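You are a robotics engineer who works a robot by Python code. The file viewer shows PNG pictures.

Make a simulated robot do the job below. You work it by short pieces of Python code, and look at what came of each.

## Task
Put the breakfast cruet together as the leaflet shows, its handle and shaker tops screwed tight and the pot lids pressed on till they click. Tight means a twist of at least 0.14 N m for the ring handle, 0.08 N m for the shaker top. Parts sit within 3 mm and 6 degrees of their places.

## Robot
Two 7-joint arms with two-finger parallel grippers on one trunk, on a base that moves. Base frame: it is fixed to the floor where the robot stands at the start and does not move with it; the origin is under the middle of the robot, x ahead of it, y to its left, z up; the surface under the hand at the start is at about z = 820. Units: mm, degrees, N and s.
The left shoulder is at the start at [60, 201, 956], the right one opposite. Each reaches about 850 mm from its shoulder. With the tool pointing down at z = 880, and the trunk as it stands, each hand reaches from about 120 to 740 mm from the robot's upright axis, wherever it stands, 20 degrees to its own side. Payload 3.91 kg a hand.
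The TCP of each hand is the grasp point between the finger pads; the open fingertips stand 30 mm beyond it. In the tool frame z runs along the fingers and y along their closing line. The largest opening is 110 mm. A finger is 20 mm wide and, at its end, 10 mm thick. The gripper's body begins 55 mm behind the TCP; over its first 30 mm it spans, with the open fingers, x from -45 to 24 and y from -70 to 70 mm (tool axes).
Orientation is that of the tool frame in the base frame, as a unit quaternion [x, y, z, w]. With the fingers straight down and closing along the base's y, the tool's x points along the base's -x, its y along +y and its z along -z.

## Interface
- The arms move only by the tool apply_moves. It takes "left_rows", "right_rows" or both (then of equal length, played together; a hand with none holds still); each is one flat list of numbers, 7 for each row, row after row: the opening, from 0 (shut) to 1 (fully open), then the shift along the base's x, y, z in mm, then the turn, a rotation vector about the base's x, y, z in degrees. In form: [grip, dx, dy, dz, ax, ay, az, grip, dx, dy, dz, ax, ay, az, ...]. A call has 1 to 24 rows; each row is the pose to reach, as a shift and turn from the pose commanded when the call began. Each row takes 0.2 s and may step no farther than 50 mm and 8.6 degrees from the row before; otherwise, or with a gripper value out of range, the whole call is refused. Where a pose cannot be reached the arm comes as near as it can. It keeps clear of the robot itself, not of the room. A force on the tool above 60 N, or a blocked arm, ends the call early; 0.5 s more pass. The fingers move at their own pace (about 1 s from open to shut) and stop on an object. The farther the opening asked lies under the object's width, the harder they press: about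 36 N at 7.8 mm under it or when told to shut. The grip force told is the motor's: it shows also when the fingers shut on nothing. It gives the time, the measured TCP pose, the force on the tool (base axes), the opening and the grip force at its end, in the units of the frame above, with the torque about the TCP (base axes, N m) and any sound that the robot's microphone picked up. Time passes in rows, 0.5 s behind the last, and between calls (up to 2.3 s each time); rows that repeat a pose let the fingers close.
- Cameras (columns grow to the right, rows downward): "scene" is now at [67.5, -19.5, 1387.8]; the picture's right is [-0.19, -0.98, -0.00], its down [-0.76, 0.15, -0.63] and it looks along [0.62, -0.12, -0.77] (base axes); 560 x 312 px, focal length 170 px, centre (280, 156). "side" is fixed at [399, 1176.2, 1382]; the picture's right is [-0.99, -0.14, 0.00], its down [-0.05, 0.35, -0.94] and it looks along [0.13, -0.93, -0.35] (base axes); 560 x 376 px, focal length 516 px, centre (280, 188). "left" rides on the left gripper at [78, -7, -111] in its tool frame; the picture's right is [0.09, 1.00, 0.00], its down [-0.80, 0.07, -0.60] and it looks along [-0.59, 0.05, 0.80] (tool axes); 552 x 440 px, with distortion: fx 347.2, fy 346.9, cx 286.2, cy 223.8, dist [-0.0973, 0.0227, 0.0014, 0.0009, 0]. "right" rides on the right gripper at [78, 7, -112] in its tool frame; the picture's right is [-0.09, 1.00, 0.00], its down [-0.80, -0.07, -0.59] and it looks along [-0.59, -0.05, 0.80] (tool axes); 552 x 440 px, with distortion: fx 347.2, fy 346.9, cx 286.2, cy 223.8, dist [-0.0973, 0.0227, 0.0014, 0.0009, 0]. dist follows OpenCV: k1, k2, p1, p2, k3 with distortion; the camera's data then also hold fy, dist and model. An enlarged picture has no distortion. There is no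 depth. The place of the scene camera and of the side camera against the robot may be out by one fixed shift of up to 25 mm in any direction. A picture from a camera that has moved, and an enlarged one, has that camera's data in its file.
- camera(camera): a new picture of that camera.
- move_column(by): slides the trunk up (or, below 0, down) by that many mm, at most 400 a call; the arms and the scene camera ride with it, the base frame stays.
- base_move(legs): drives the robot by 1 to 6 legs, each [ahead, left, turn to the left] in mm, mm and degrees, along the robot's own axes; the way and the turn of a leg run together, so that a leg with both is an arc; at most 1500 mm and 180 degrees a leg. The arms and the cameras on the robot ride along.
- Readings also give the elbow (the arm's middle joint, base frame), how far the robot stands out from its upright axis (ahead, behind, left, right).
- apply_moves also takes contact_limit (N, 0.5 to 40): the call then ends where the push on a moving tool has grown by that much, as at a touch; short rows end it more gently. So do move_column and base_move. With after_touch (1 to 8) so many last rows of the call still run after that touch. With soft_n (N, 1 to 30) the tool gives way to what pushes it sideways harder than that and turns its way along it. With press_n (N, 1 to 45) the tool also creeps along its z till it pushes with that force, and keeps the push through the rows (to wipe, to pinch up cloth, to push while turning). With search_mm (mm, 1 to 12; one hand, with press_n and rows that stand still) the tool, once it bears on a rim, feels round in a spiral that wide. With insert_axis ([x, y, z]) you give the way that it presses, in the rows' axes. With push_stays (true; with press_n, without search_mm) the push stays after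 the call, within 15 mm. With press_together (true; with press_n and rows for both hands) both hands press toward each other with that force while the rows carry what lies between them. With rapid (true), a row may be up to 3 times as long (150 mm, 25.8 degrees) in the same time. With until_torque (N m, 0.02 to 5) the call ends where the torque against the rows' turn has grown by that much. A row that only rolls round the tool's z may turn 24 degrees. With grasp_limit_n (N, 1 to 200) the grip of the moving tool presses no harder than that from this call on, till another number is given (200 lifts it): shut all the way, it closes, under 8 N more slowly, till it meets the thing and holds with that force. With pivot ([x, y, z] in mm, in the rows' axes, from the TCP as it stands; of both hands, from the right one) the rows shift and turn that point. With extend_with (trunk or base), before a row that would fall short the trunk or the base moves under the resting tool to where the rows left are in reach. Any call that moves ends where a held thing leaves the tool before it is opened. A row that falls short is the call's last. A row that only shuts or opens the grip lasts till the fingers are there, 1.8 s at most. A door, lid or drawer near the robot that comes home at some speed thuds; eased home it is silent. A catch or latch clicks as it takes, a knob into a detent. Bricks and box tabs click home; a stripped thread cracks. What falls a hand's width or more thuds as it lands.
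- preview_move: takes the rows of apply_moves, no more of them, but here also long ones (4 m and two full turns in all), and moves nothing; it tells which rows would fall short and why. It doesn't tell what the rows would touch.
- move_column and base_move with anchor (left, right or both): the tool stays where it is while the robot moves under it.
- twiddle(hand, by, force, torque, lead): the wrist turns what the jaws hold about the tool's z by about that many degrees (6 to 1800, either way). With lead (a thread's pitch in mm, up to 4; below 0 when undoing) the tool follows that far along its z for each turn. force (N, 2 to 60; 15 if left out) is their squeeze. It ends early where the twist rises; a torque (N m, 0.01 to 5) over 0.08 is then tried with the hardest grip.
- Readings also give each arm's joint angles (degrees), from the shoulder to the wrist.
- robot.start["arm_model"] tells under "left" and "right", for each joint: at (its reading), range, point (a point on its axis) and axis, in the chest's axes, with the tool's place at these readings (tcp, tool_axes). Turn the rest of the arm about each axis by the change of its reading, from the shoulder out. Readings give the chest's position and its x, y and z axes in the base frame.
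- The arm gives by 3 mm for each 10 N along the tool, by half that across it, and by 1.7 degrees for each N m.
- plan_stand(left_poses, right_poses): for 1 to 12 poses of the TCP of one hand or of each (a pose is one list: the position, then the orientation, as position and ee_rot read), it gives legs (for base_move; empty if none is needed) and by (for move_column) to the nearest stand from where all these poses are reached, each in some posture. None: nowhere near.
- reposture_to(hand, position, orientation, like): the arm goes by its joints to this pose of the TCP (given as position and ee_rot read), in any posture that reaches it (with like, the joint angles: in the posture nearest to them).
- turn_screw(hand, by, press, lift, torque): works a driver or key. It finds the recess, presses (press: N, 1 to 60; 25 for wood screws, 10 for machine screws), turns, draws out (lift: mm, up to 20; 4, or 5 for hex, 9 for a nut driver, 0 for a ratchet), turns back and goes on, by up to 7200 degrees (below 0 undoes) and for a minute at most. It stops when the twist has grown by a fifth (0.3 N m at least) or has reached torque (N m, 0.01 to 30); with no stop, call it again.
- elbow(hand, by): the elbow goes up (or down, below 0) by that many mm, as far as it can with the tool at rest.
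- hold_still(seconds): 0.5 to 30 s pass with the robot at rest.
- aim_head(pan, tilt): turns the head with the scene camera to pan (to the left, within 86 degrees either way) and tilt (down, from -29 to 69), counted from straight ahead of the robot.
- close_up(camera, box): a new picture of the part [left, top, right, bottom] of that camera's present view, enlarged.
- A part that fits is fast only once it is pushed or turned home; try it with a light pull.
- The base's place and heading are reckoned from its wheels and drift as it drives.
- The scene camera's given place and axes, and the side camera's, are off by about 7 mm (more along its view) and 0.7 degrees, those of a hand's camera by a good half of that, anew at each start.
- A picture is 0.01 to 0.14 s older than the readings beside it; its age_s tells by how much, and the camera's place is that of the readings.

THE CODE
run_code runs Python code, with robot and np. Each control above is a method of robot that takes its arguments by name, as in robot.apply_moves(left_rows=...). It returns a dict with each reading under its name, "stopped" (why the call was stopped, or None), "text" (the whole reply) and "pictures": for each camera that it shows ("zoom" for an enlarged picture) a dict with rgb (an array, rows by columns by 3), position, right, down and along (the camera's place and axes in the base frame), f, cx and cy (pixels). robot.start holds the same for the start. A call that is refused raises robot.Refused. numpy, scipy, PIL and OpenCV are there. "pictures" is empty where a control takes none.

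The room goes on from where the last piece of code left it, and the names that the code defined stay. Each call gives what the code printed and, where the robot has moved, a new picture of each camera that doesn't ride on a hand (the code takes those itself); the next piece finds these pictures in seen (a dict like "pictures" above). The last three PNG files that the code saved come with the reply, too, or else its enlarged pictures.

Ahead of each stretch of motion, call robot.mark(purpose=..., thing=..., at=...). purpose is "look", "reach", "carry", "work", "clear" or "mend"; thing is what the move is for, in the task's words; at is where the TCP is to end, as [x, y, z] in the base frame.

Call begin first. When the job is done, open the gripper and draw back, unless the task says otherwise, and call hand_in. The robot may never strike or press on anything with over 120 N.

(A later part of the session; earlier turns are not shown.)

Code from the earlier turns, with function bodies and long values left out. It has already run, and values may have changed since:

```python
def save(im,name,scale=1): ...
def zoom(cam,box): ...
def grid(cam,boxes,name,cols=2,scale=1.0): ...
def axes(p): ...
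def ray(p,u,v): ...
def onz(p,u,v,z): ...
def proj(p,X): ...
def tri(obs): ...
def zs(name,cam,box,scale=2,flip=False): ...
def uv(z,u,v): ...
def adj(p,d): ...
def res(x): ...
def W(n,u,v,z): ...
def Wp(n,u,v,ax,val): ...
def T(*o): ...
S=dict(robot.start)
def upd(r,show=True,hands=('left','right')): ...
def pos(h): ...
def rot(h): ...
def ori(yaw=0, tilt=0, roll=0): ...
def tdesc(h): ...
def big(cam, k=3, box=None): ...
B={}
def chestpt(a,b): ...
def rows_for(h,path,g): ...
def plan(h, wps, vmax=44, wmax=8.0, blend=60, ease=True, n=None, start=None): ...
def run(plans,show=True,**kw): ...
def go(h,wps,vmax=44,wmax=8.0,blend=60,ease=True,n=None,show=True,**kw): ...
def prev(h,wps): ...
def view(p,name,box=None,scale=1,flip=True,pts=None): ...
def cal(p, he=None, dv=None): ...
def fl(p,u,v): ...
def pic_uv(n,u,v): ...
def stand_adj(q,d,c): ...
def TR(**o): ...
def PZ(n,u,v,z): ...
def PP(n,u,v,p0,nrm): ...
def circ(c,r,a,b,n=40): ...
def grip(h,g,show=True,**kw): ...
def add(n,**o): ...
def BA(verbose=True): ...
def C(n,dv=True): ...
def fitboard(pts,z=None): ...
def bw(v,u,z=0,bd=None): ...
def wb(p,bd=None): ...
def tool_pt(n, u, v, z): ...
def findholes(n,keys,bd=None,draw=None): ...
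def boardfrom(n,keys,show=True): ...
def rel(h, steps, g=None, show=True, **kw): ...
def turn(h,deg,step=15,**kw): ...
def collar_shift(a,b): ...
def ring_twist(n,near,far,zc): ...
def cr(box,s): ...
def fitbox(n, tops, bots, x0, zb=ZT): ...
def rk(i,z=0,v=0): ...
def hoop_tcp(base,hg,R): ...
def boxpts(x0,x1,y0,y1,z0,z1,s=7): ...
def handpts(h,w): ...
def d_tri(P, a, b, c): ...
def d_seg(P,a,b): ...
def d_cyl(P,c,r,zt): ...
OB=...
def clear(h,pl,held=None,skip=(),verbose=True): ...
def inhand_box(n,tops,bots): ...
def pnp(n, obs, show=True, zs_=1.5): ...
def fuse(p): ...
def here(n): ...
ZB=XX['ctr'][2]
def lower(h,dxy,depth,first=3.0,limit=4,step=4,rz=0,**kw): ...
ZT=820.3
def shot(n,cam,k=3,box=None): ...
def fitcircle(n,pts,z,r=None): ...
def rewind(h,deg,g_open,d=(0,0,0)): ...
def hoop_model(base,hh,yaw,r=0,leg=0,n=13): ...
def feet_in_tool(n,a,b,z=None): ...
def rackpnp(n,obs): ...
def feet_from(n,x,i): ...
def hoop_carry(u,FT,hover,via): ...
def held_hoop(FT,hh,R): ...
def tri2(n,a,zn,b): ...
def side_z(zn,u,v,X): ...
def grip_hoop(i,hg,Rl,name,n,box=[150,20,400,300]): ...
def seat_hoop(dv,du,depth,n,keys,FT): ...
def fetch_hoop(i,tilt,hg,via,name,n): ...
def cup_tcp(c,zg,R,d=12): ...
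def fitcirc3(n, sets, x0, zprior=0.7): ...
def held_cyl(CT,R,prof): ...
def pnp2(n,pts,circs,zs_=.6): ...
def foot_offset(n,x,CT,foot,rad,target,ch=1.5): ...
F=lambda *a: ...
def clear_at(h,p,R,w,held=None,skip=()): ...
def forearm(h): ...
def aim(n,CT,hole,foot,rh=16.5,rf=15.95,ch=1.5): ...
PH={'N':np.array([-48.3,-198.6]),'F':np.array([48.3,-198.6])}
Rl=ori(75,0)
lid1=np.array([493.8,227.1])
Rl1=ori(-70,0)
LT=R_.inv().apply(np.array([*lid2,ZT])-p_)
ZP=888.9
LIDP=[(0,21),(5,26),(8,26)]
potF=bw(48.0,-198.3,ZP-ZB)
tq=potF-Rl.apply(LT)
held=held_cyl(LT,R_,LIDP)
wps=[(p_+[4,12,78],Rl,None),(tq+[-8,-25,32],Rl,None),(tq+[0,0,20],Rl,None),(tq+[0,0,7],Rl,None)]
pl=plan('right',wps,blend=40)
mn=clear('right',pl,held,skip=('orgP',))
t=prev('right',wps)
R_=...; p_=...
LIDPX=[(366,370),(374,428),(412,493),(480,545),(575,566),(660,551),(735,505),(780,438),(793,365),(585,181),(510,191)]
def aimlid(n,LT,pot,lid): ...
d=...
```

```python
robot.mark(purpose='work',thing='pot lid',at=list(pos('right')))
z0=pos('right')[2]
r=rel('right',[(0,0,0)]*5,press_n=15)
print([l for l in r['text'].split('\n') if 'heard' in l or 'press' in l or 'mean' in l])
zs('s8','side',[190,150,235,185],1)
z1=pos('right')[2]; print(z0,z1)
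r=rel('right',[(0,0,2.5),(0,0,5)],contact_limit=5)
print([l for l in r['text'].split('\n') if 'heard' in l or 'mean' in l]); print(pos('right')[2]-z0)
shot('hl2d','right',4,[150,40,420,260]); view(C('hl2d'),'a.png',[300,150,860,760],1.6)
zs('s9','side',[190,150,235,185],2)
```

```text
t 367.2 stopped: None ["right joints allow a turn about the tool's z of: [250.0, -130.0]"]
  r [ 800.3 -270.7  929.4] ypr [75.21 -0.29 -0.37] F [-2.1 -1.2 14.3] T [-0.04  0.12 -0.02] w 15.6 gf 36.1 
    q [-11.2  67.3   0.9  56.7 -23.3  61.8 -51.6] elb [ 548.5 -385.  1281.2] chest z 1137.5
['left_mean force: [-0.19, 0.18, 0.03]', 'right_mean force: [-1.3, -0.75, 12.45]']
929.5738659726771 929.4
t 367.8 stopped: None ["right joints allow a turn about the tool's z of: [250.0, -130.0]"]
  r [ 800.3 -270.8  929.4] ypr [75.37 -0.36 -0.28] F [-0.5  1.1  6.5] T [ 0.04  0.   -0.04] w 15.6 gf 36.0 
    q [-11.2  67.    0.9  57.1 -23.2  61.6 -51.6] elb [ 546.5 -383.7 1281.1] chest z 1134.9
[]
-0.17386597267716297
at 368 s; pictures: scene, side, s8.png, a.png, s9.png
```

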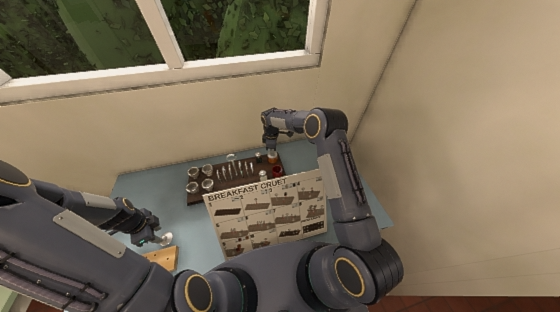

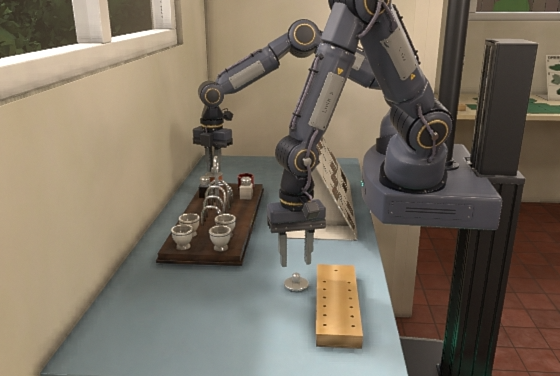

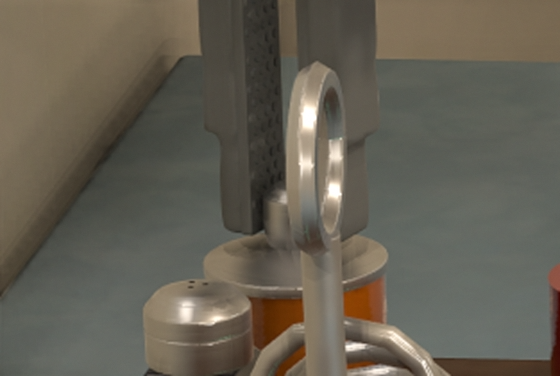

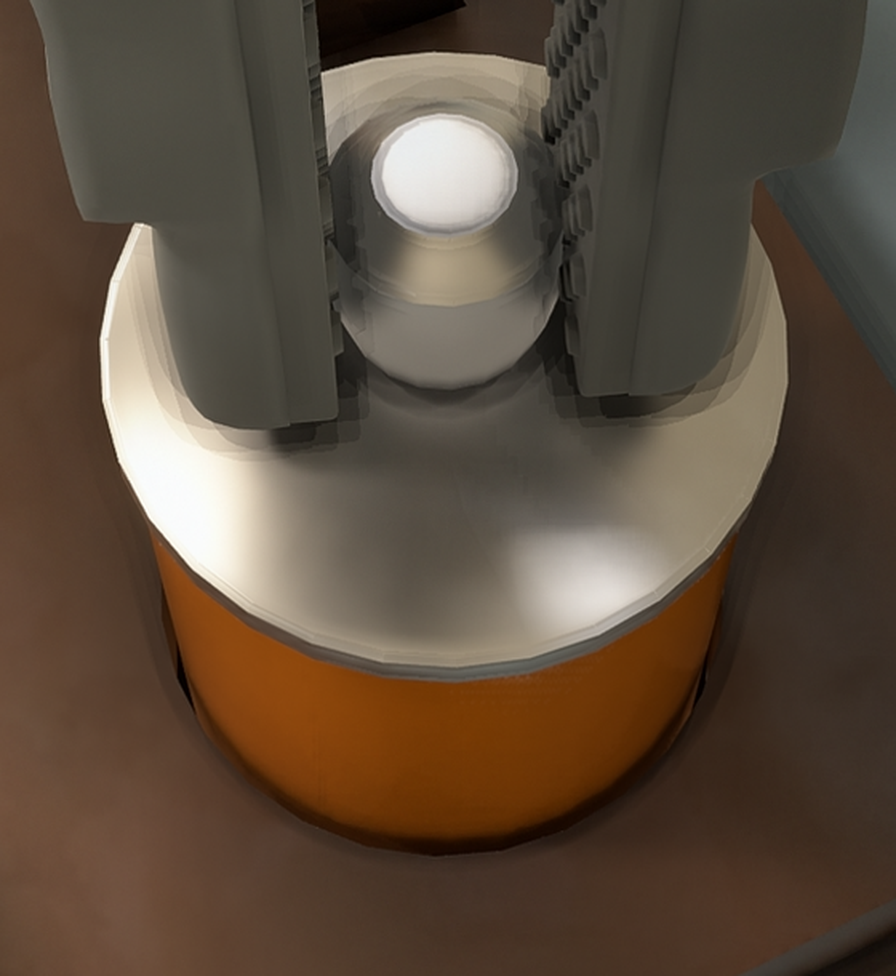

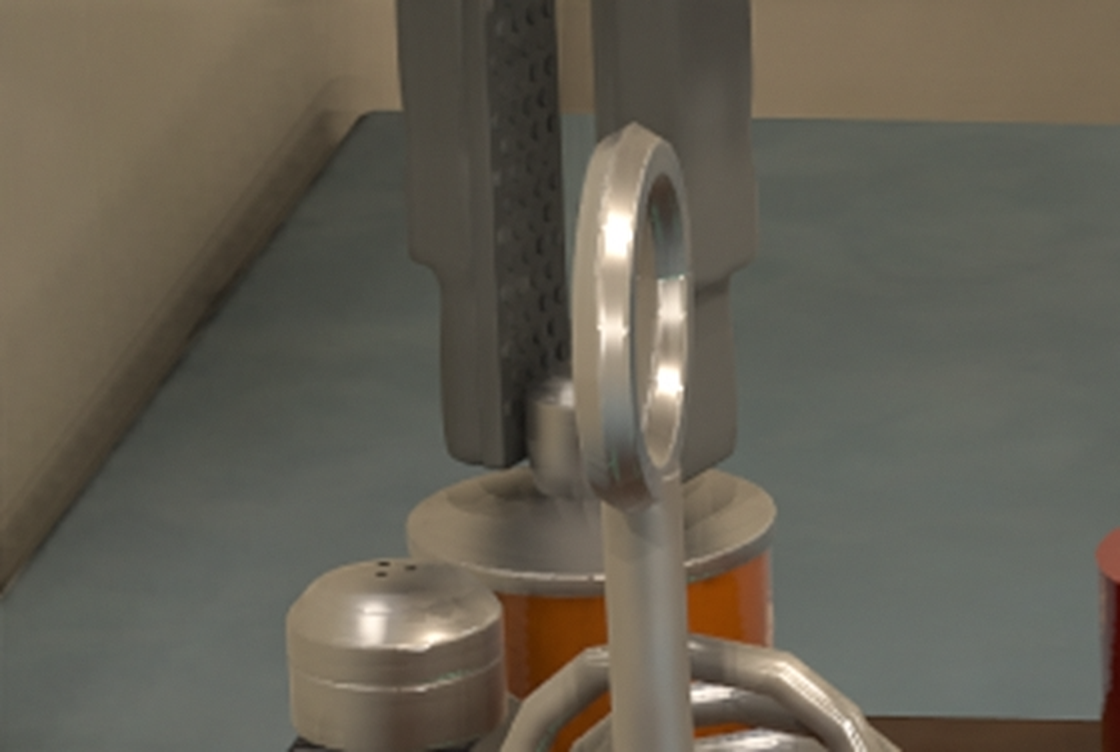

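```python
r=rel('right',[(0,0,4),(0,0,8)],contact_limit=11)
print([l for l in r['text'].split('\n') if 'heard' in l or 'mean' in l]); print(pos('right')[2]-z0)
shot('hl2e','right',4,[150,40,420,260]); view(C('hl2e'),'a.png',[300,150,860,760],1.6)
zs('s9','side',[190,150,235,185],2)
```

```text
t 368.6 stopped: None ["right joints allow a turn about the tool's z of: [250.0, -130.0]"]
  r [ 799.8 -270.9  935.2] ypr [75.37 -0.2  -0.3 ] F [ 0.2  0.9 -0.9] T [-0.03  0.   -0.01] w 15.6 gf 36.3 
    q [-11.5  66.3   0.9  57.5 -23.2  62.1 -51.5] elb [ 542.  -382.7 1286.1] chest z 1137.3
[]
5.626134027322905
at 369 s; pictures: scene, side, a.png, s9.png
```

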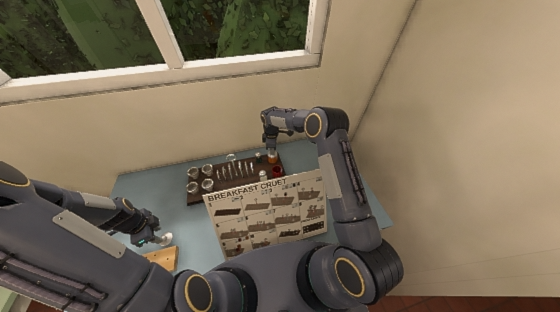

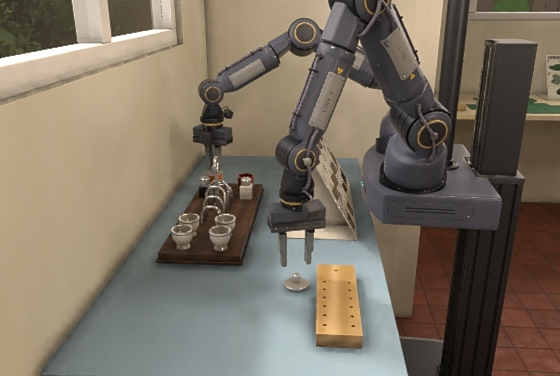

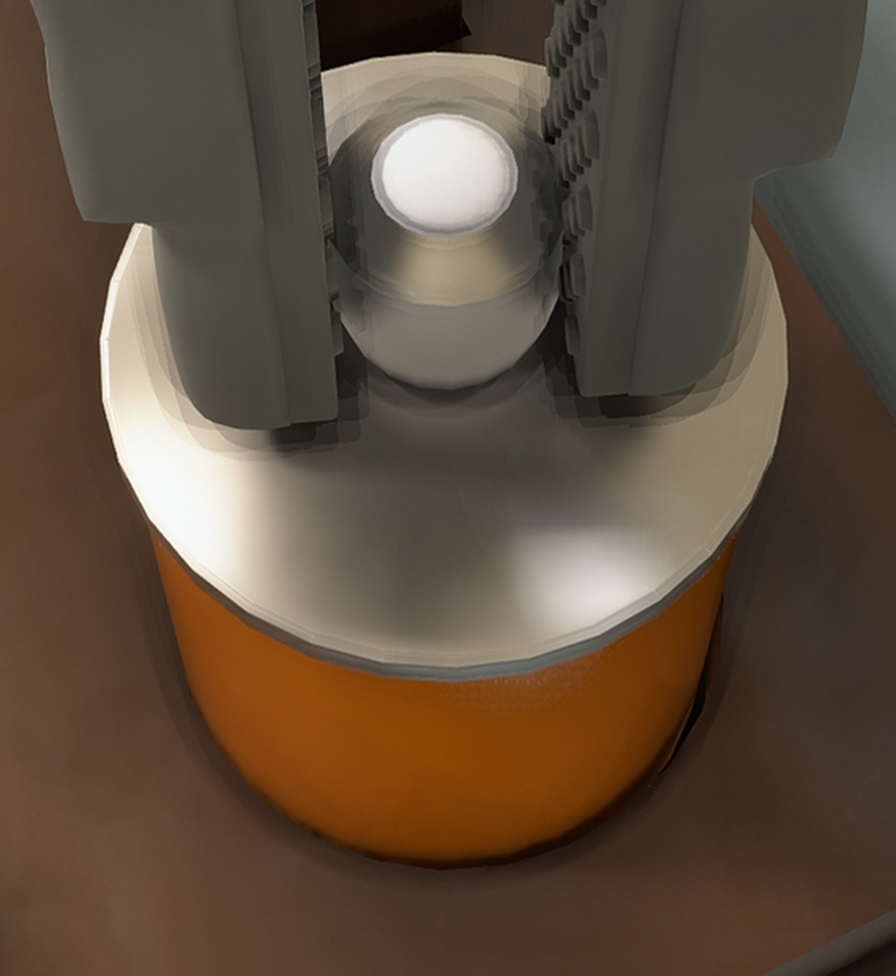

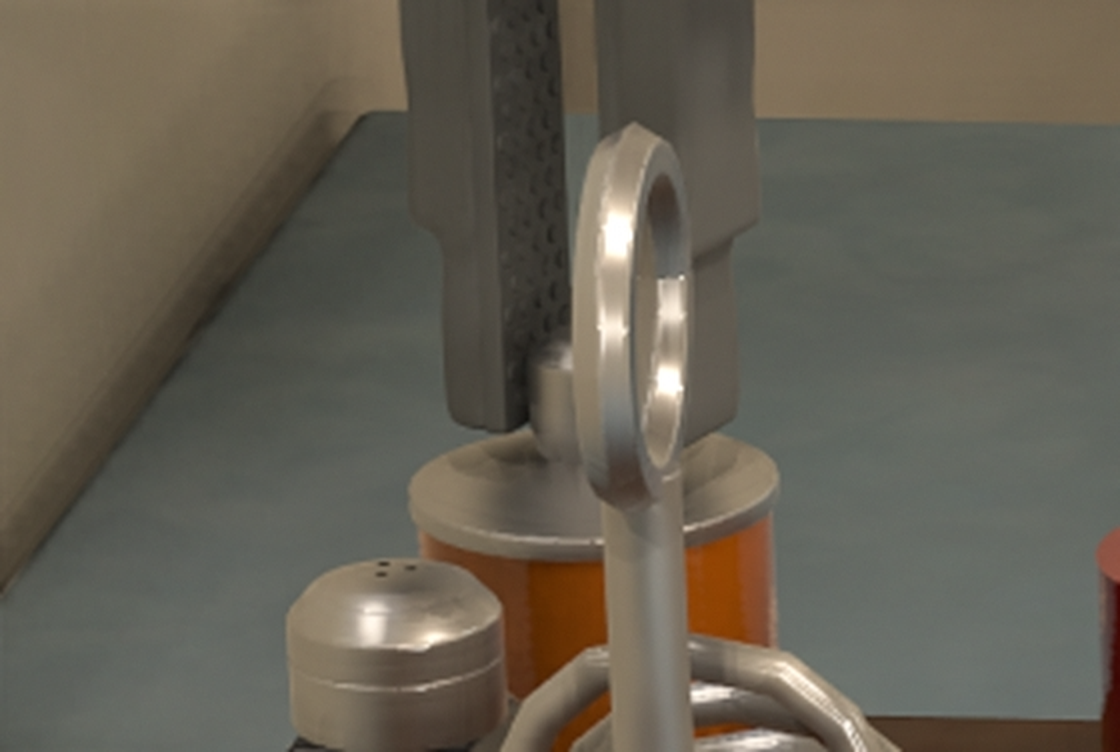

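```python
r=rel('right',[(0,0,-2.5),(0,0,-5),(0,0,-7),(0,0,-9),(0,0,-11)],contact_limit=4)
print('z vs seated',pos('right')[2]-z0)
if abs(pos('right')[2]-z0)<1.2:
    p0=pos('right'); OB['orgP']=(tuple(bw(*PH['F'])[:2]),26,915)
    rest=np.array([760,-520,1010.])
    robot.mark(purpose='clear',thing='pot lid',at=list(rest))
    grip('right',.32,show=False)
    wps=[(p0+[0,-3,55],None,.4),(rest,Rl,.6)]
    pl=plan('right',wps,blend=40); clear('right',pl,skip=('orgP',))
    r=run({'right':pl})
    zs('s9','side',[170,140,290,220],2)
    shot('l1b','left',4,[130,40,440,300]); 
    view(C('l1b'),'a.png',None,1,pts=np.vstack([circ([*lid1,828.5],25.9,[1,0,0],[0,1,0],16),[[*lid1,851.7]]]))
```

```text
t 370.1 stopped: stopped in row 5 (right hand): the force on the tool changed by as much as was asked; the commanded pose now lies on the row's line, as far along as the tool got ["right joints allow a turn about the tool's z of: [250.0, -130.0]", "stopped in row 5 (right hand): the force on the tool changed by as much as was asked; the commanded pose now lies on the row's line, as far along as the tool got"]
  r [ 800.6 -271.7  928.7] ypr [75.37 -0.2  -0.3 ] F [-0.5  0.2 -1.2] T [ 0.01  0.01 -0.03] w 15.6 gf 35.9 
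    q [-11.3  66.9   0.9  57.3 -23.3  61.6 -51.5] elb [ 546.5 -383.8 1281.9] chest z 1137.3
z vs seated -0.8738659726770948
right 8 rows; near: {'redP': (44.4, 0)}
t 374.0 stopped: None ["right joints allow a turn about the tool's z of: [290.0, -110.0]"]
  r [ 760.2 -518.3 1009.5] ypr [75.05  0.15  0.55] F [-0.5  0.1  0.2] T [-0.04  0.   -0.01] w 65.9 gf 0.0 
    q [ 10.1  45.3   0.9  67.5 -22.5  65.9 -75.4] elb [ 475.7 -517.  1346.2] chest z 1136.2
at 374 s; pictures: scene, side, s9.png, a.png
```

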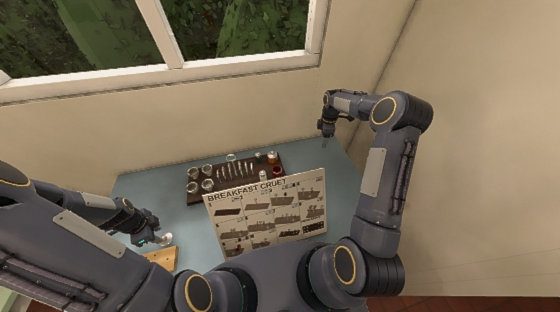

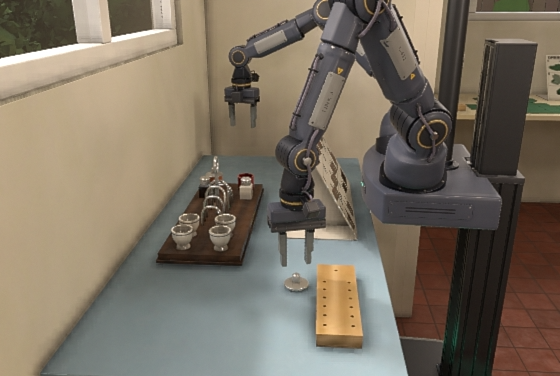

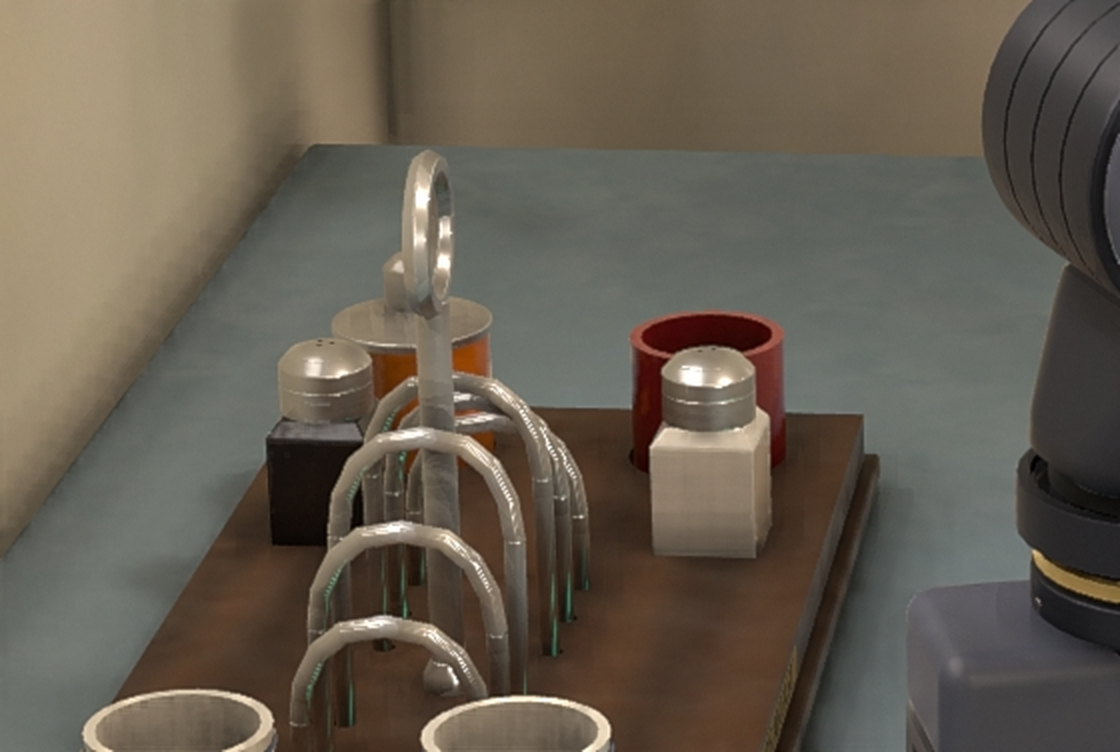

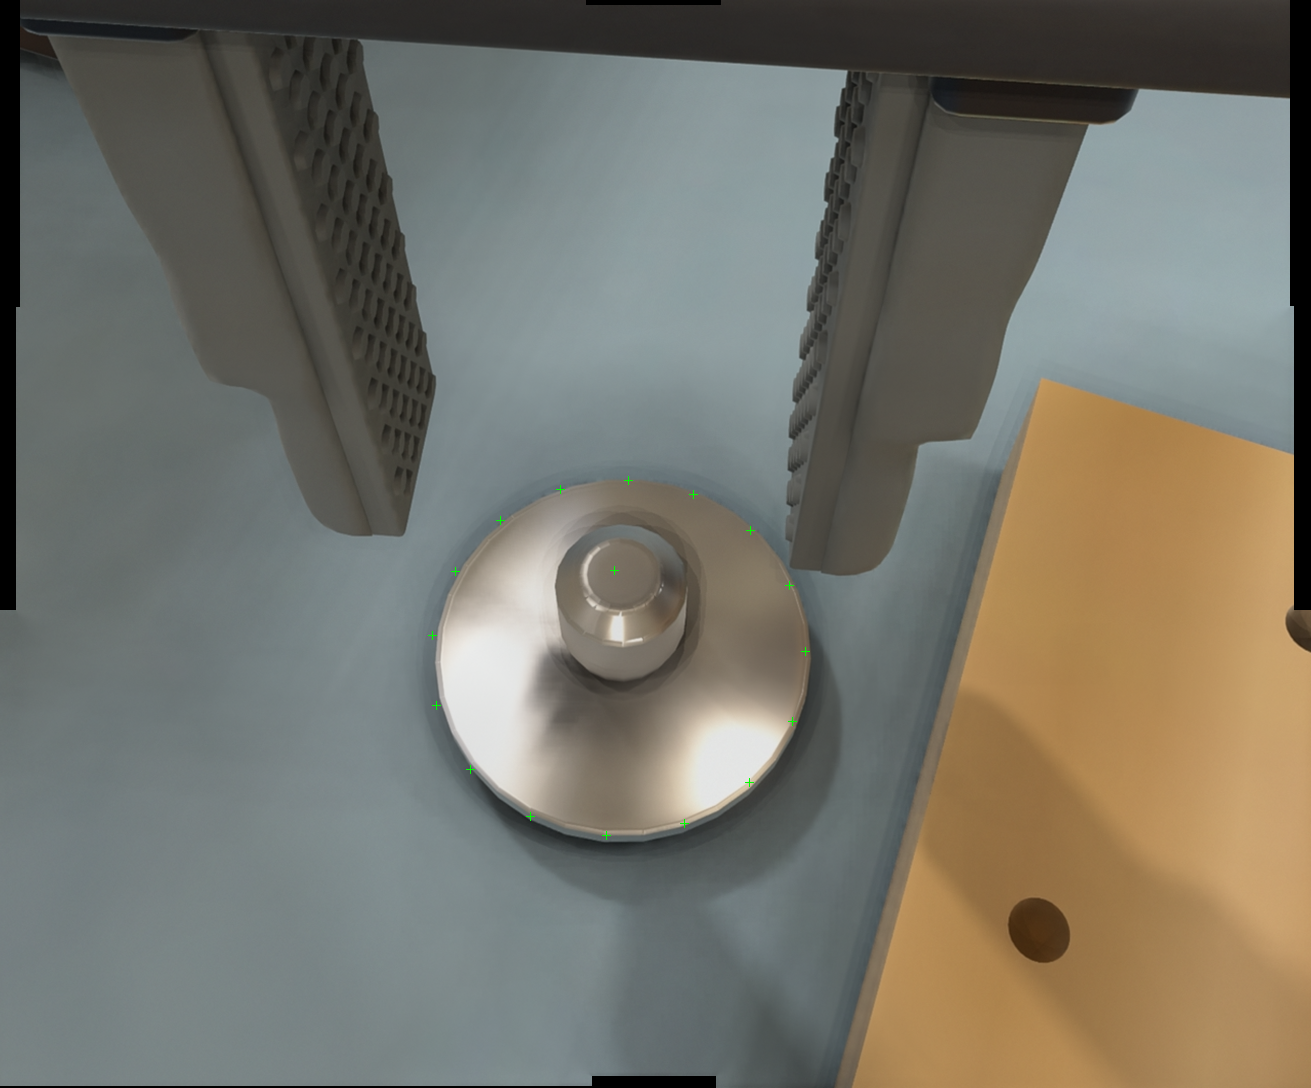

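```python
c,e=fitcircle('l1b',[(436,660),(452,585),(500,521),(560,489),(625,479),(695,494),(752,531),(793,586),(810,655),(795,725),(752,785),(688,824),(620,835),(550,820),(490,782),(450,725)],828.5); print(c,e)
lid1=c[:2]; pp=np.r_[lid1,867.3]
robot.mark(purpose='reach',thing='pot lid',at=list(pp))
r=go('left',[(pp,Rl1,.29)],vmax=20,show=False)
r=grip('left',0,grasp_limit_n=200)
shot('gl1','left',4,[150,40,420,260])
p_,R_=here('gl1'); LT=R_.inv().apply(np.array([*lid1,ZT])-p_); print('LT',LT); LT[1]=0
OB.pop('lid1'); ZP=888.3
potN=bw(-48.9,-199.0,ZP-ZB); tq=potN-Rl1.apply(LT)
held=held_cyl(LT,R_,LIDP)
wps=[(p_+[14,-10,75],Rl1,None),(np.array([600,120,995]),Rl1,None),(bw(-76,10,155),Rl1,None),(bw(-68,-150,150),Rl1,None),(tq+[0,0,30],Rl1,None),(tq+[0,0,7],Rl1,None)]
pl=plan('left',wps,blend=60); mn=clear('left',pl,held,skip=('redP',)); t=prev('left',wps); print(t[:200])
if mn>18 and t.startswith('every') and 14<S['left_width']<18:
    robot.mark(purpose='carry',thing='pot lid',at=list(tq+[0,0,-5]))
    r=run({'left':pl}); print(forearm('left'))
    shot('hl1','left',4,[150,40,420,260])
    p_,R_=here('hl1'); m=p_+R_.apply(LT); print(m-potN)
    view(C('hl1'),'a.png',None,1,pts=np.vstack([circ(m+[0,0,8.2],25.9,[1,0,0],[0,1,0],16),circ(potN,25,[1,0,0],[0,1,0],16)]))
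    zs('s9','side',[225,152,270,187],2)
    z_=zs('sc9','scene',[250,145,300,185],2)
```

```text
[493.24 226.77  25.84] 0.3603536972713819
t 376.1 stopped: None ["left joints allow a turn about the tool's z of: [120.0, -340.0]"]
  l [493.2 226.3 867.8] ypr [-70.05  -0.07  -0.09] F [ 0.   1.1 -0.3] T [-0.02 -0.03 -0.03] w 15.5 gf 36.1 
    q [  24.8   34.2  -21.2  117.2  -10.4   17.3 -101.6] elb [ 410.5  178.5 1374.2] chest z 1136.2
LT [ 0.16 -0.02 47.51]
left 16 rows; near: {'leaflet': (44.8, 7), 'ring': (42.4, 10), 'white': (27.0, 14), 'b-1': (43.1, 10)}
every row is in reach
t 380.5 stopped: None ["left joints allow a turn about the tool's z of: [160.0, -240.0]"]
  l [ 701.8 -275.8  941.9] ypr [-70.05   0.     0.  ] F [ 0.4 -0.3 -0.9] T [ 0.01  0.   -0.02] w 15.5 gf 36.0 
    q [-37.6  67.6 -13.6  67.6  -5.4  56.  -35.4] elb [ 486.7 -127.1 1320.2] chest z 1136.5
(156.0, 209.0)
[-1.69  1.24  6.18]
at 380 s; pictures: scene, side, a.png, s9.png, sc9.png
```

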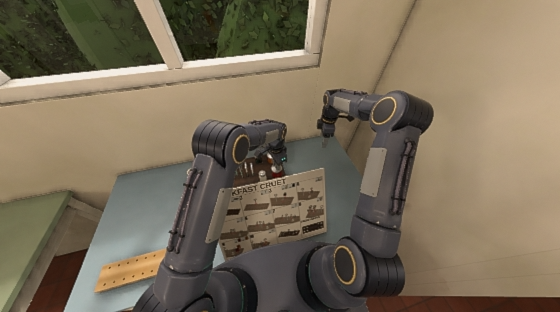

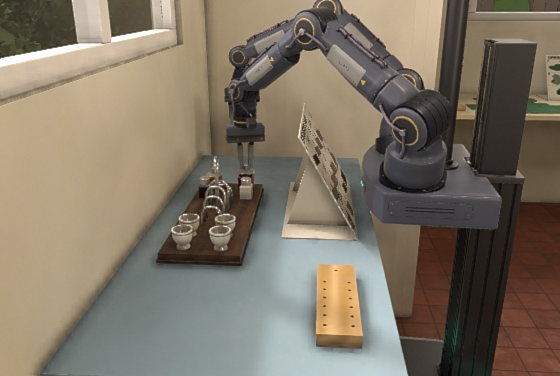

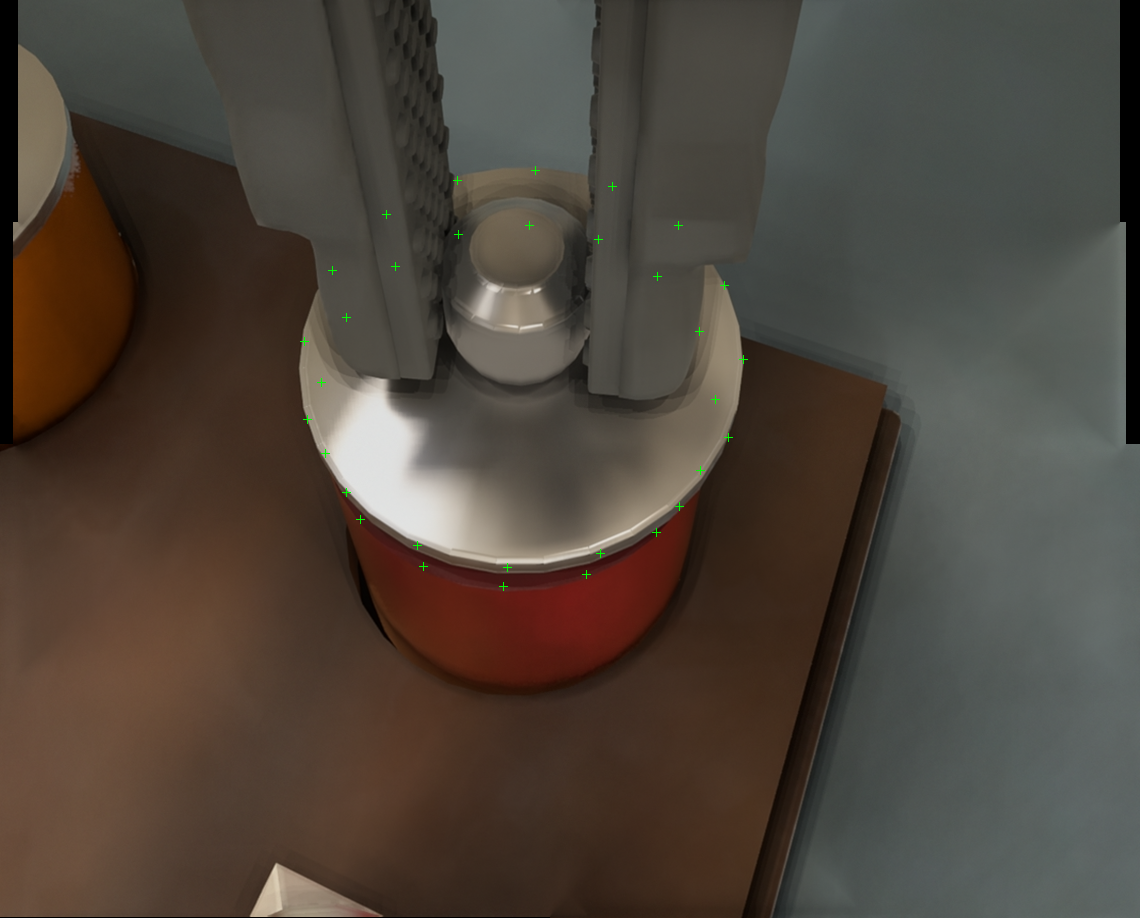

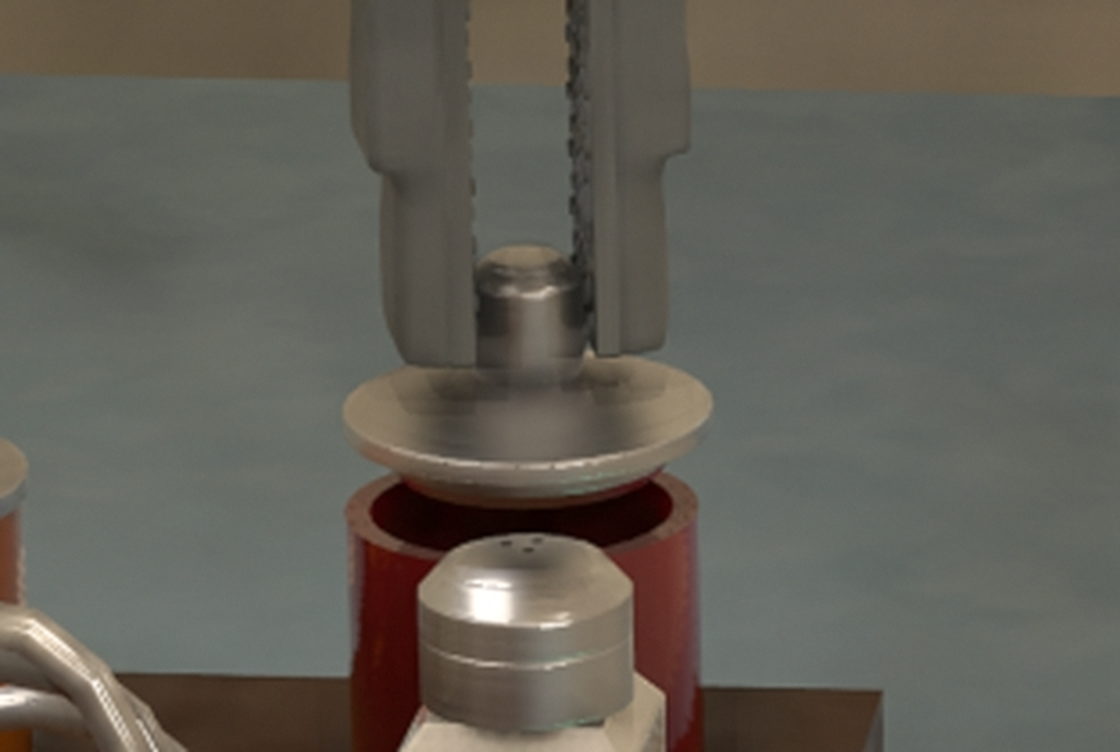

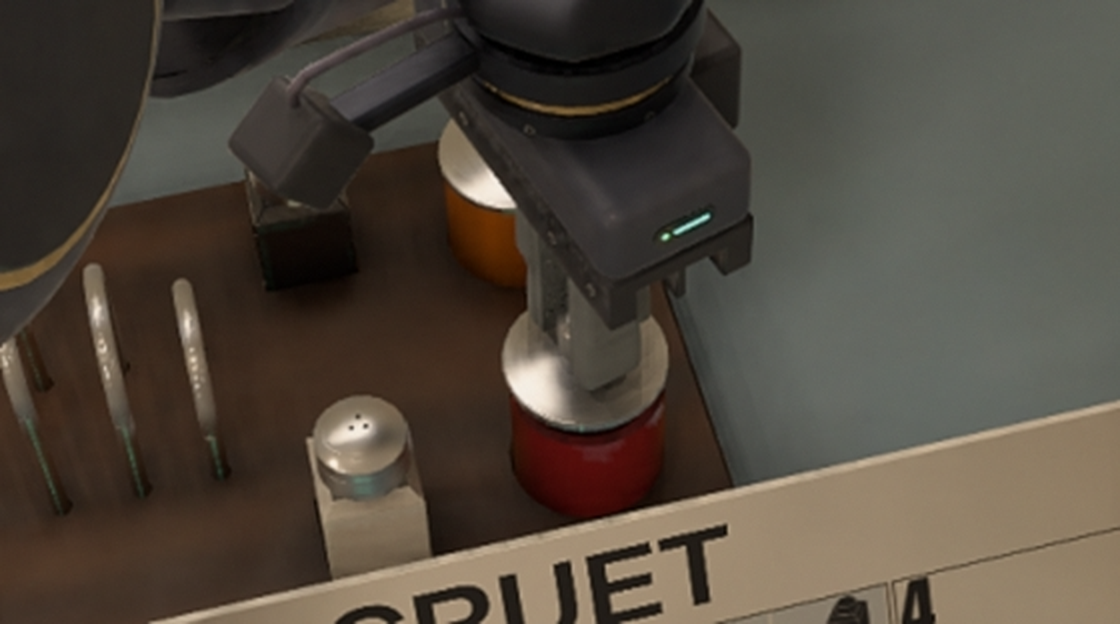

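```python
im=B['hl1']['rgb'][::-1,::-1][140:720,270:780].astype(np.float32)
im=(255*(im/255)**.6).astype(np.uint8); save(im,'a.png',1.8)
```

```text
at 380 s; pictures: a.png
```

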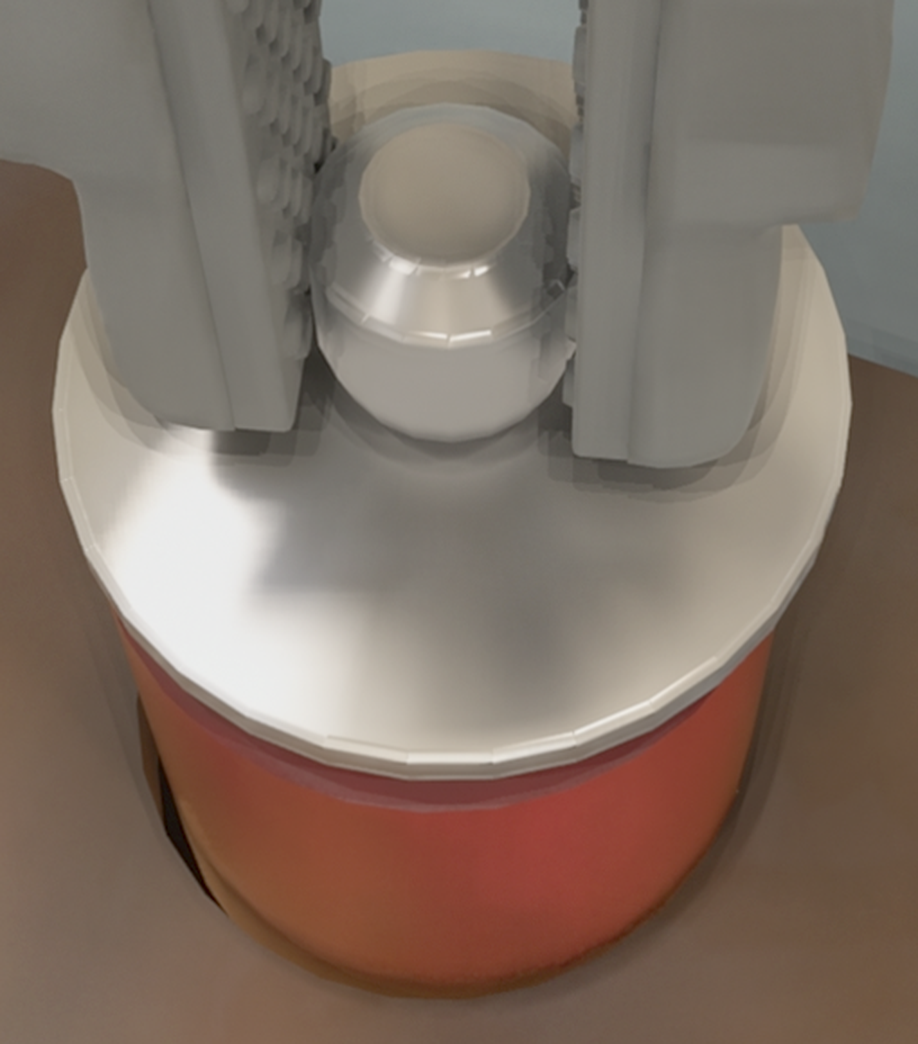

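```python
f=cr([270,140],1.8)
LIDPX1=F((53,412),(60,480),(85,550),(123,615),(180,675),(250,722),(330,753),(410,766),(495,766),(578,746),(655,712),(722,663),(777,607),(818,543),(843,475),(851,403),(450,50),(335,65),(570,62))
d=aimlid('hl1',LT,F((120,620),(160,687),(215,738),(285,779),(360,803),(440,811),(520,803),(600,775),(660,738),(715,692)),LIDPX1)
if np.linalg.norm(d)<2.5:
    r=lower('left',d*.85,13,first=3,limit=4,step=2)
    print([l for l in r['text'].split('\n') if 'heard' in l])
    m=pos('left')+rot('left').apply(LT); print('plug bottom vs rim',m[2]-ZP, wb(m))
    shot('hl1c','left',4,[150,40,420,260]); view(C('hl1c'),'a.png',[270,140,780,720],1.6)
    zs('s9','side',[225,152,270,187],2)
```

```text
pot [ -49.05 -198.62] free r 24.76 res 0.14 lid [ -50.27 -197.83] free r 26.05 res 0.36 move [ 1.27 -0.7 ] free [ 1.14 -0.34] height 6.2
t 382.3 stopped: None ["left joints allow a turn about the tool's z of: [160.0, -240.0]", 'heard: snap']
  l [ 704.2 -277.5  929.9] ypr [-70.05   0.09  -0.07] F [-0.8  1.3  0.4] T [ 0.04  0.1  -0.01] w 15.5 gf 36.1 
    q [-37.2  69.2 -13.5  66.6  -5.5  55.4 -35.3] elb [ 489.2 -129.8 1315.4] chest z 1136.5
['heard: snap']
plug bottom vs rim -5.910416164492972 [ -48.8  -199.22]
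at 382 s; pictures: scene, side, a.png, s9.png
```

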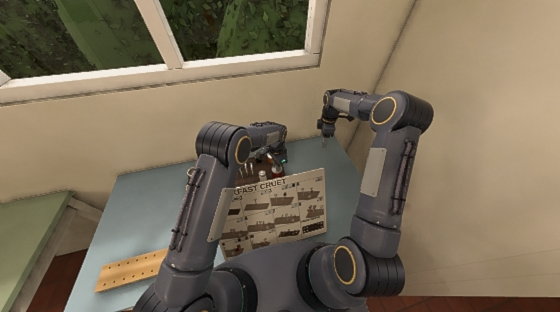

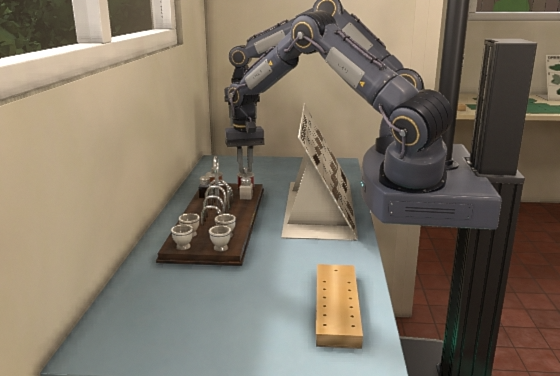

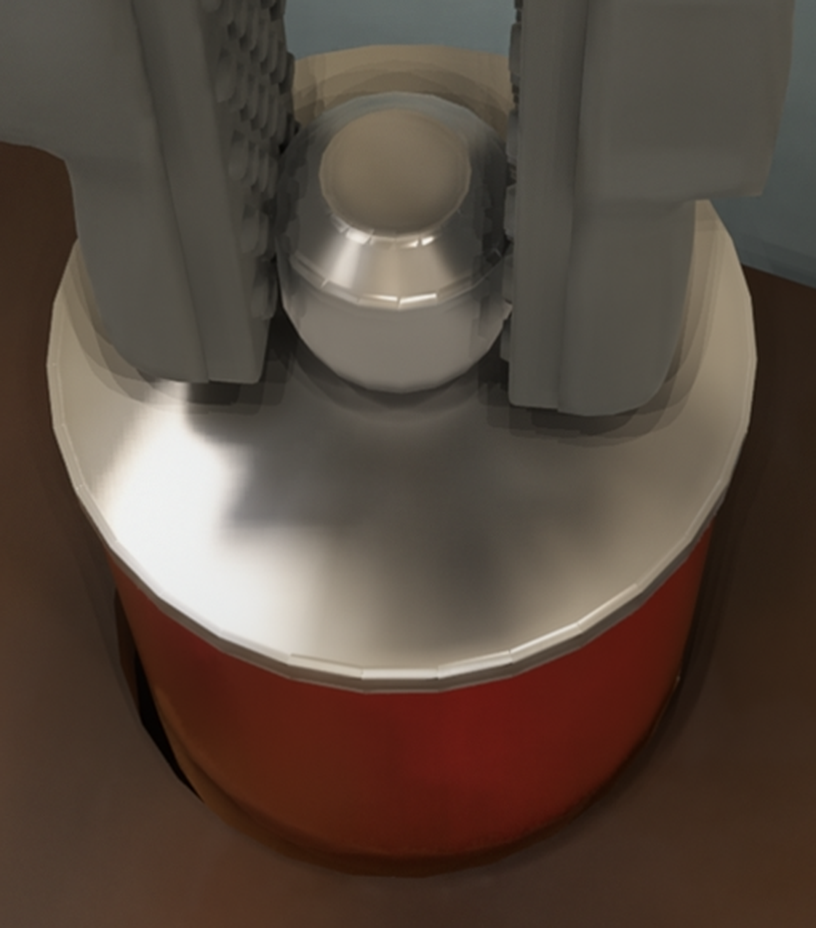

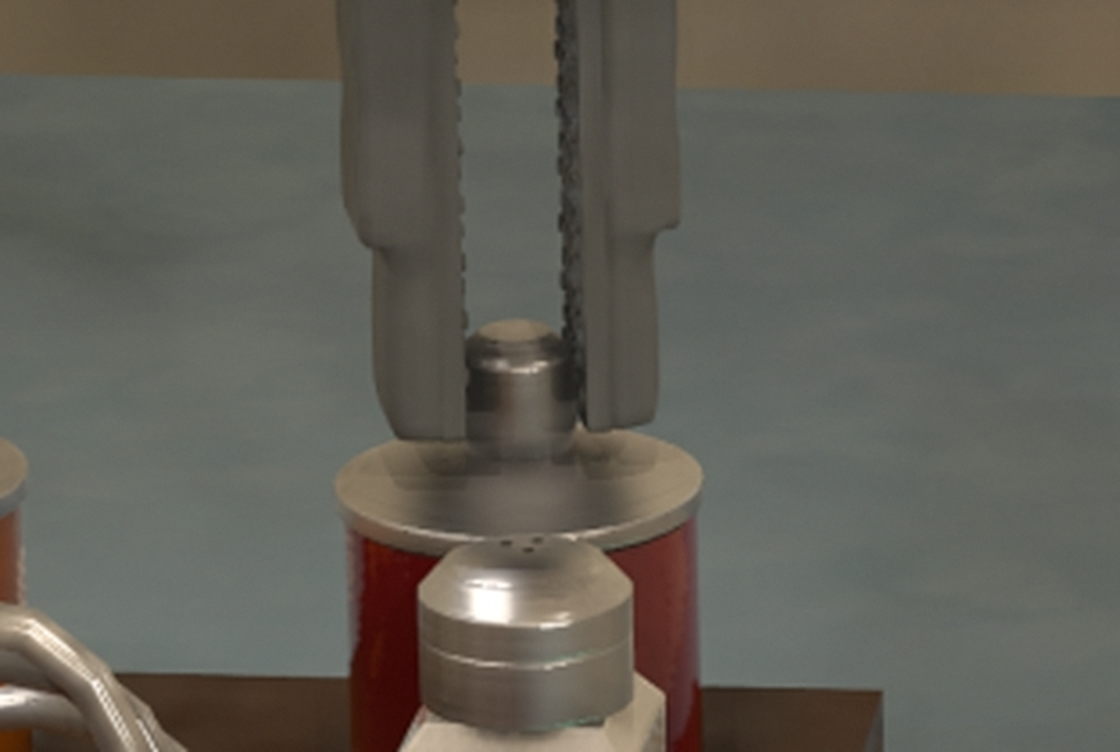

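```python
robot.mark(purpose='work',thing='pot lid',at=list(pos('left')))
r=rel('left',[(0,0,0)]*5,press_n=15)
print([l for l in r['text'].split('\n') if 'heard' in l or 'mean' in l])
zs('s8','side',[225,152,270,187],2)
z0=pos('left')[2]
r=rel('left',[(0,0,4),(0,0,8),(0,0,11.5)],contact_limit=20)
print([l for l in r['text'].split('\n') if 'heard' in l or 'mean' in l]); print(pos('left')[2]-z0)
zs('s9','side',[225,152,270,187],2)
```

```text
t 383.5 stopped: None ["left joints allow a turn about the tool's z of: [160.0, -240.0]"]
  l [ 704.2 -277.5  930.8] ypr [-70.05   0.09  -0.07] F [-2.9  4.5 15.4] T [ 0.11  0.1  -0.05] w 15.5 gf 36.1 
    q [-37.1  69.5 -13.4  66.4  -5.6  55.4 -35.3] elb [ 492.2 -130.6 1314.3] chest z 1137.0
['left_mean force: [-2.5, 3.52, 13.28]', 'right_mean force: [-0.16, -0.17, -0.07]']
t 384.5 stopped: None ["left joints allow a turn about the tool's z of: [160.0, -240.0]"]
  l [ 705.  -277.5  934.5] ypr [-70.05   0.25  -0.04] F [ 0.9  0.8 -1.3] T [ 0.1  -0.05  0.02] w 15.5 gf 36.2 
    q [-37.3  68.9 -13.5  66.6  -5.7  55.7 -35.2] elb [ 491.2 -132.1 1314.2] chest z 1136.3
[]
3.7000000000000455
at 384 s; pictures: scene, side, s8.png, s9.png
```

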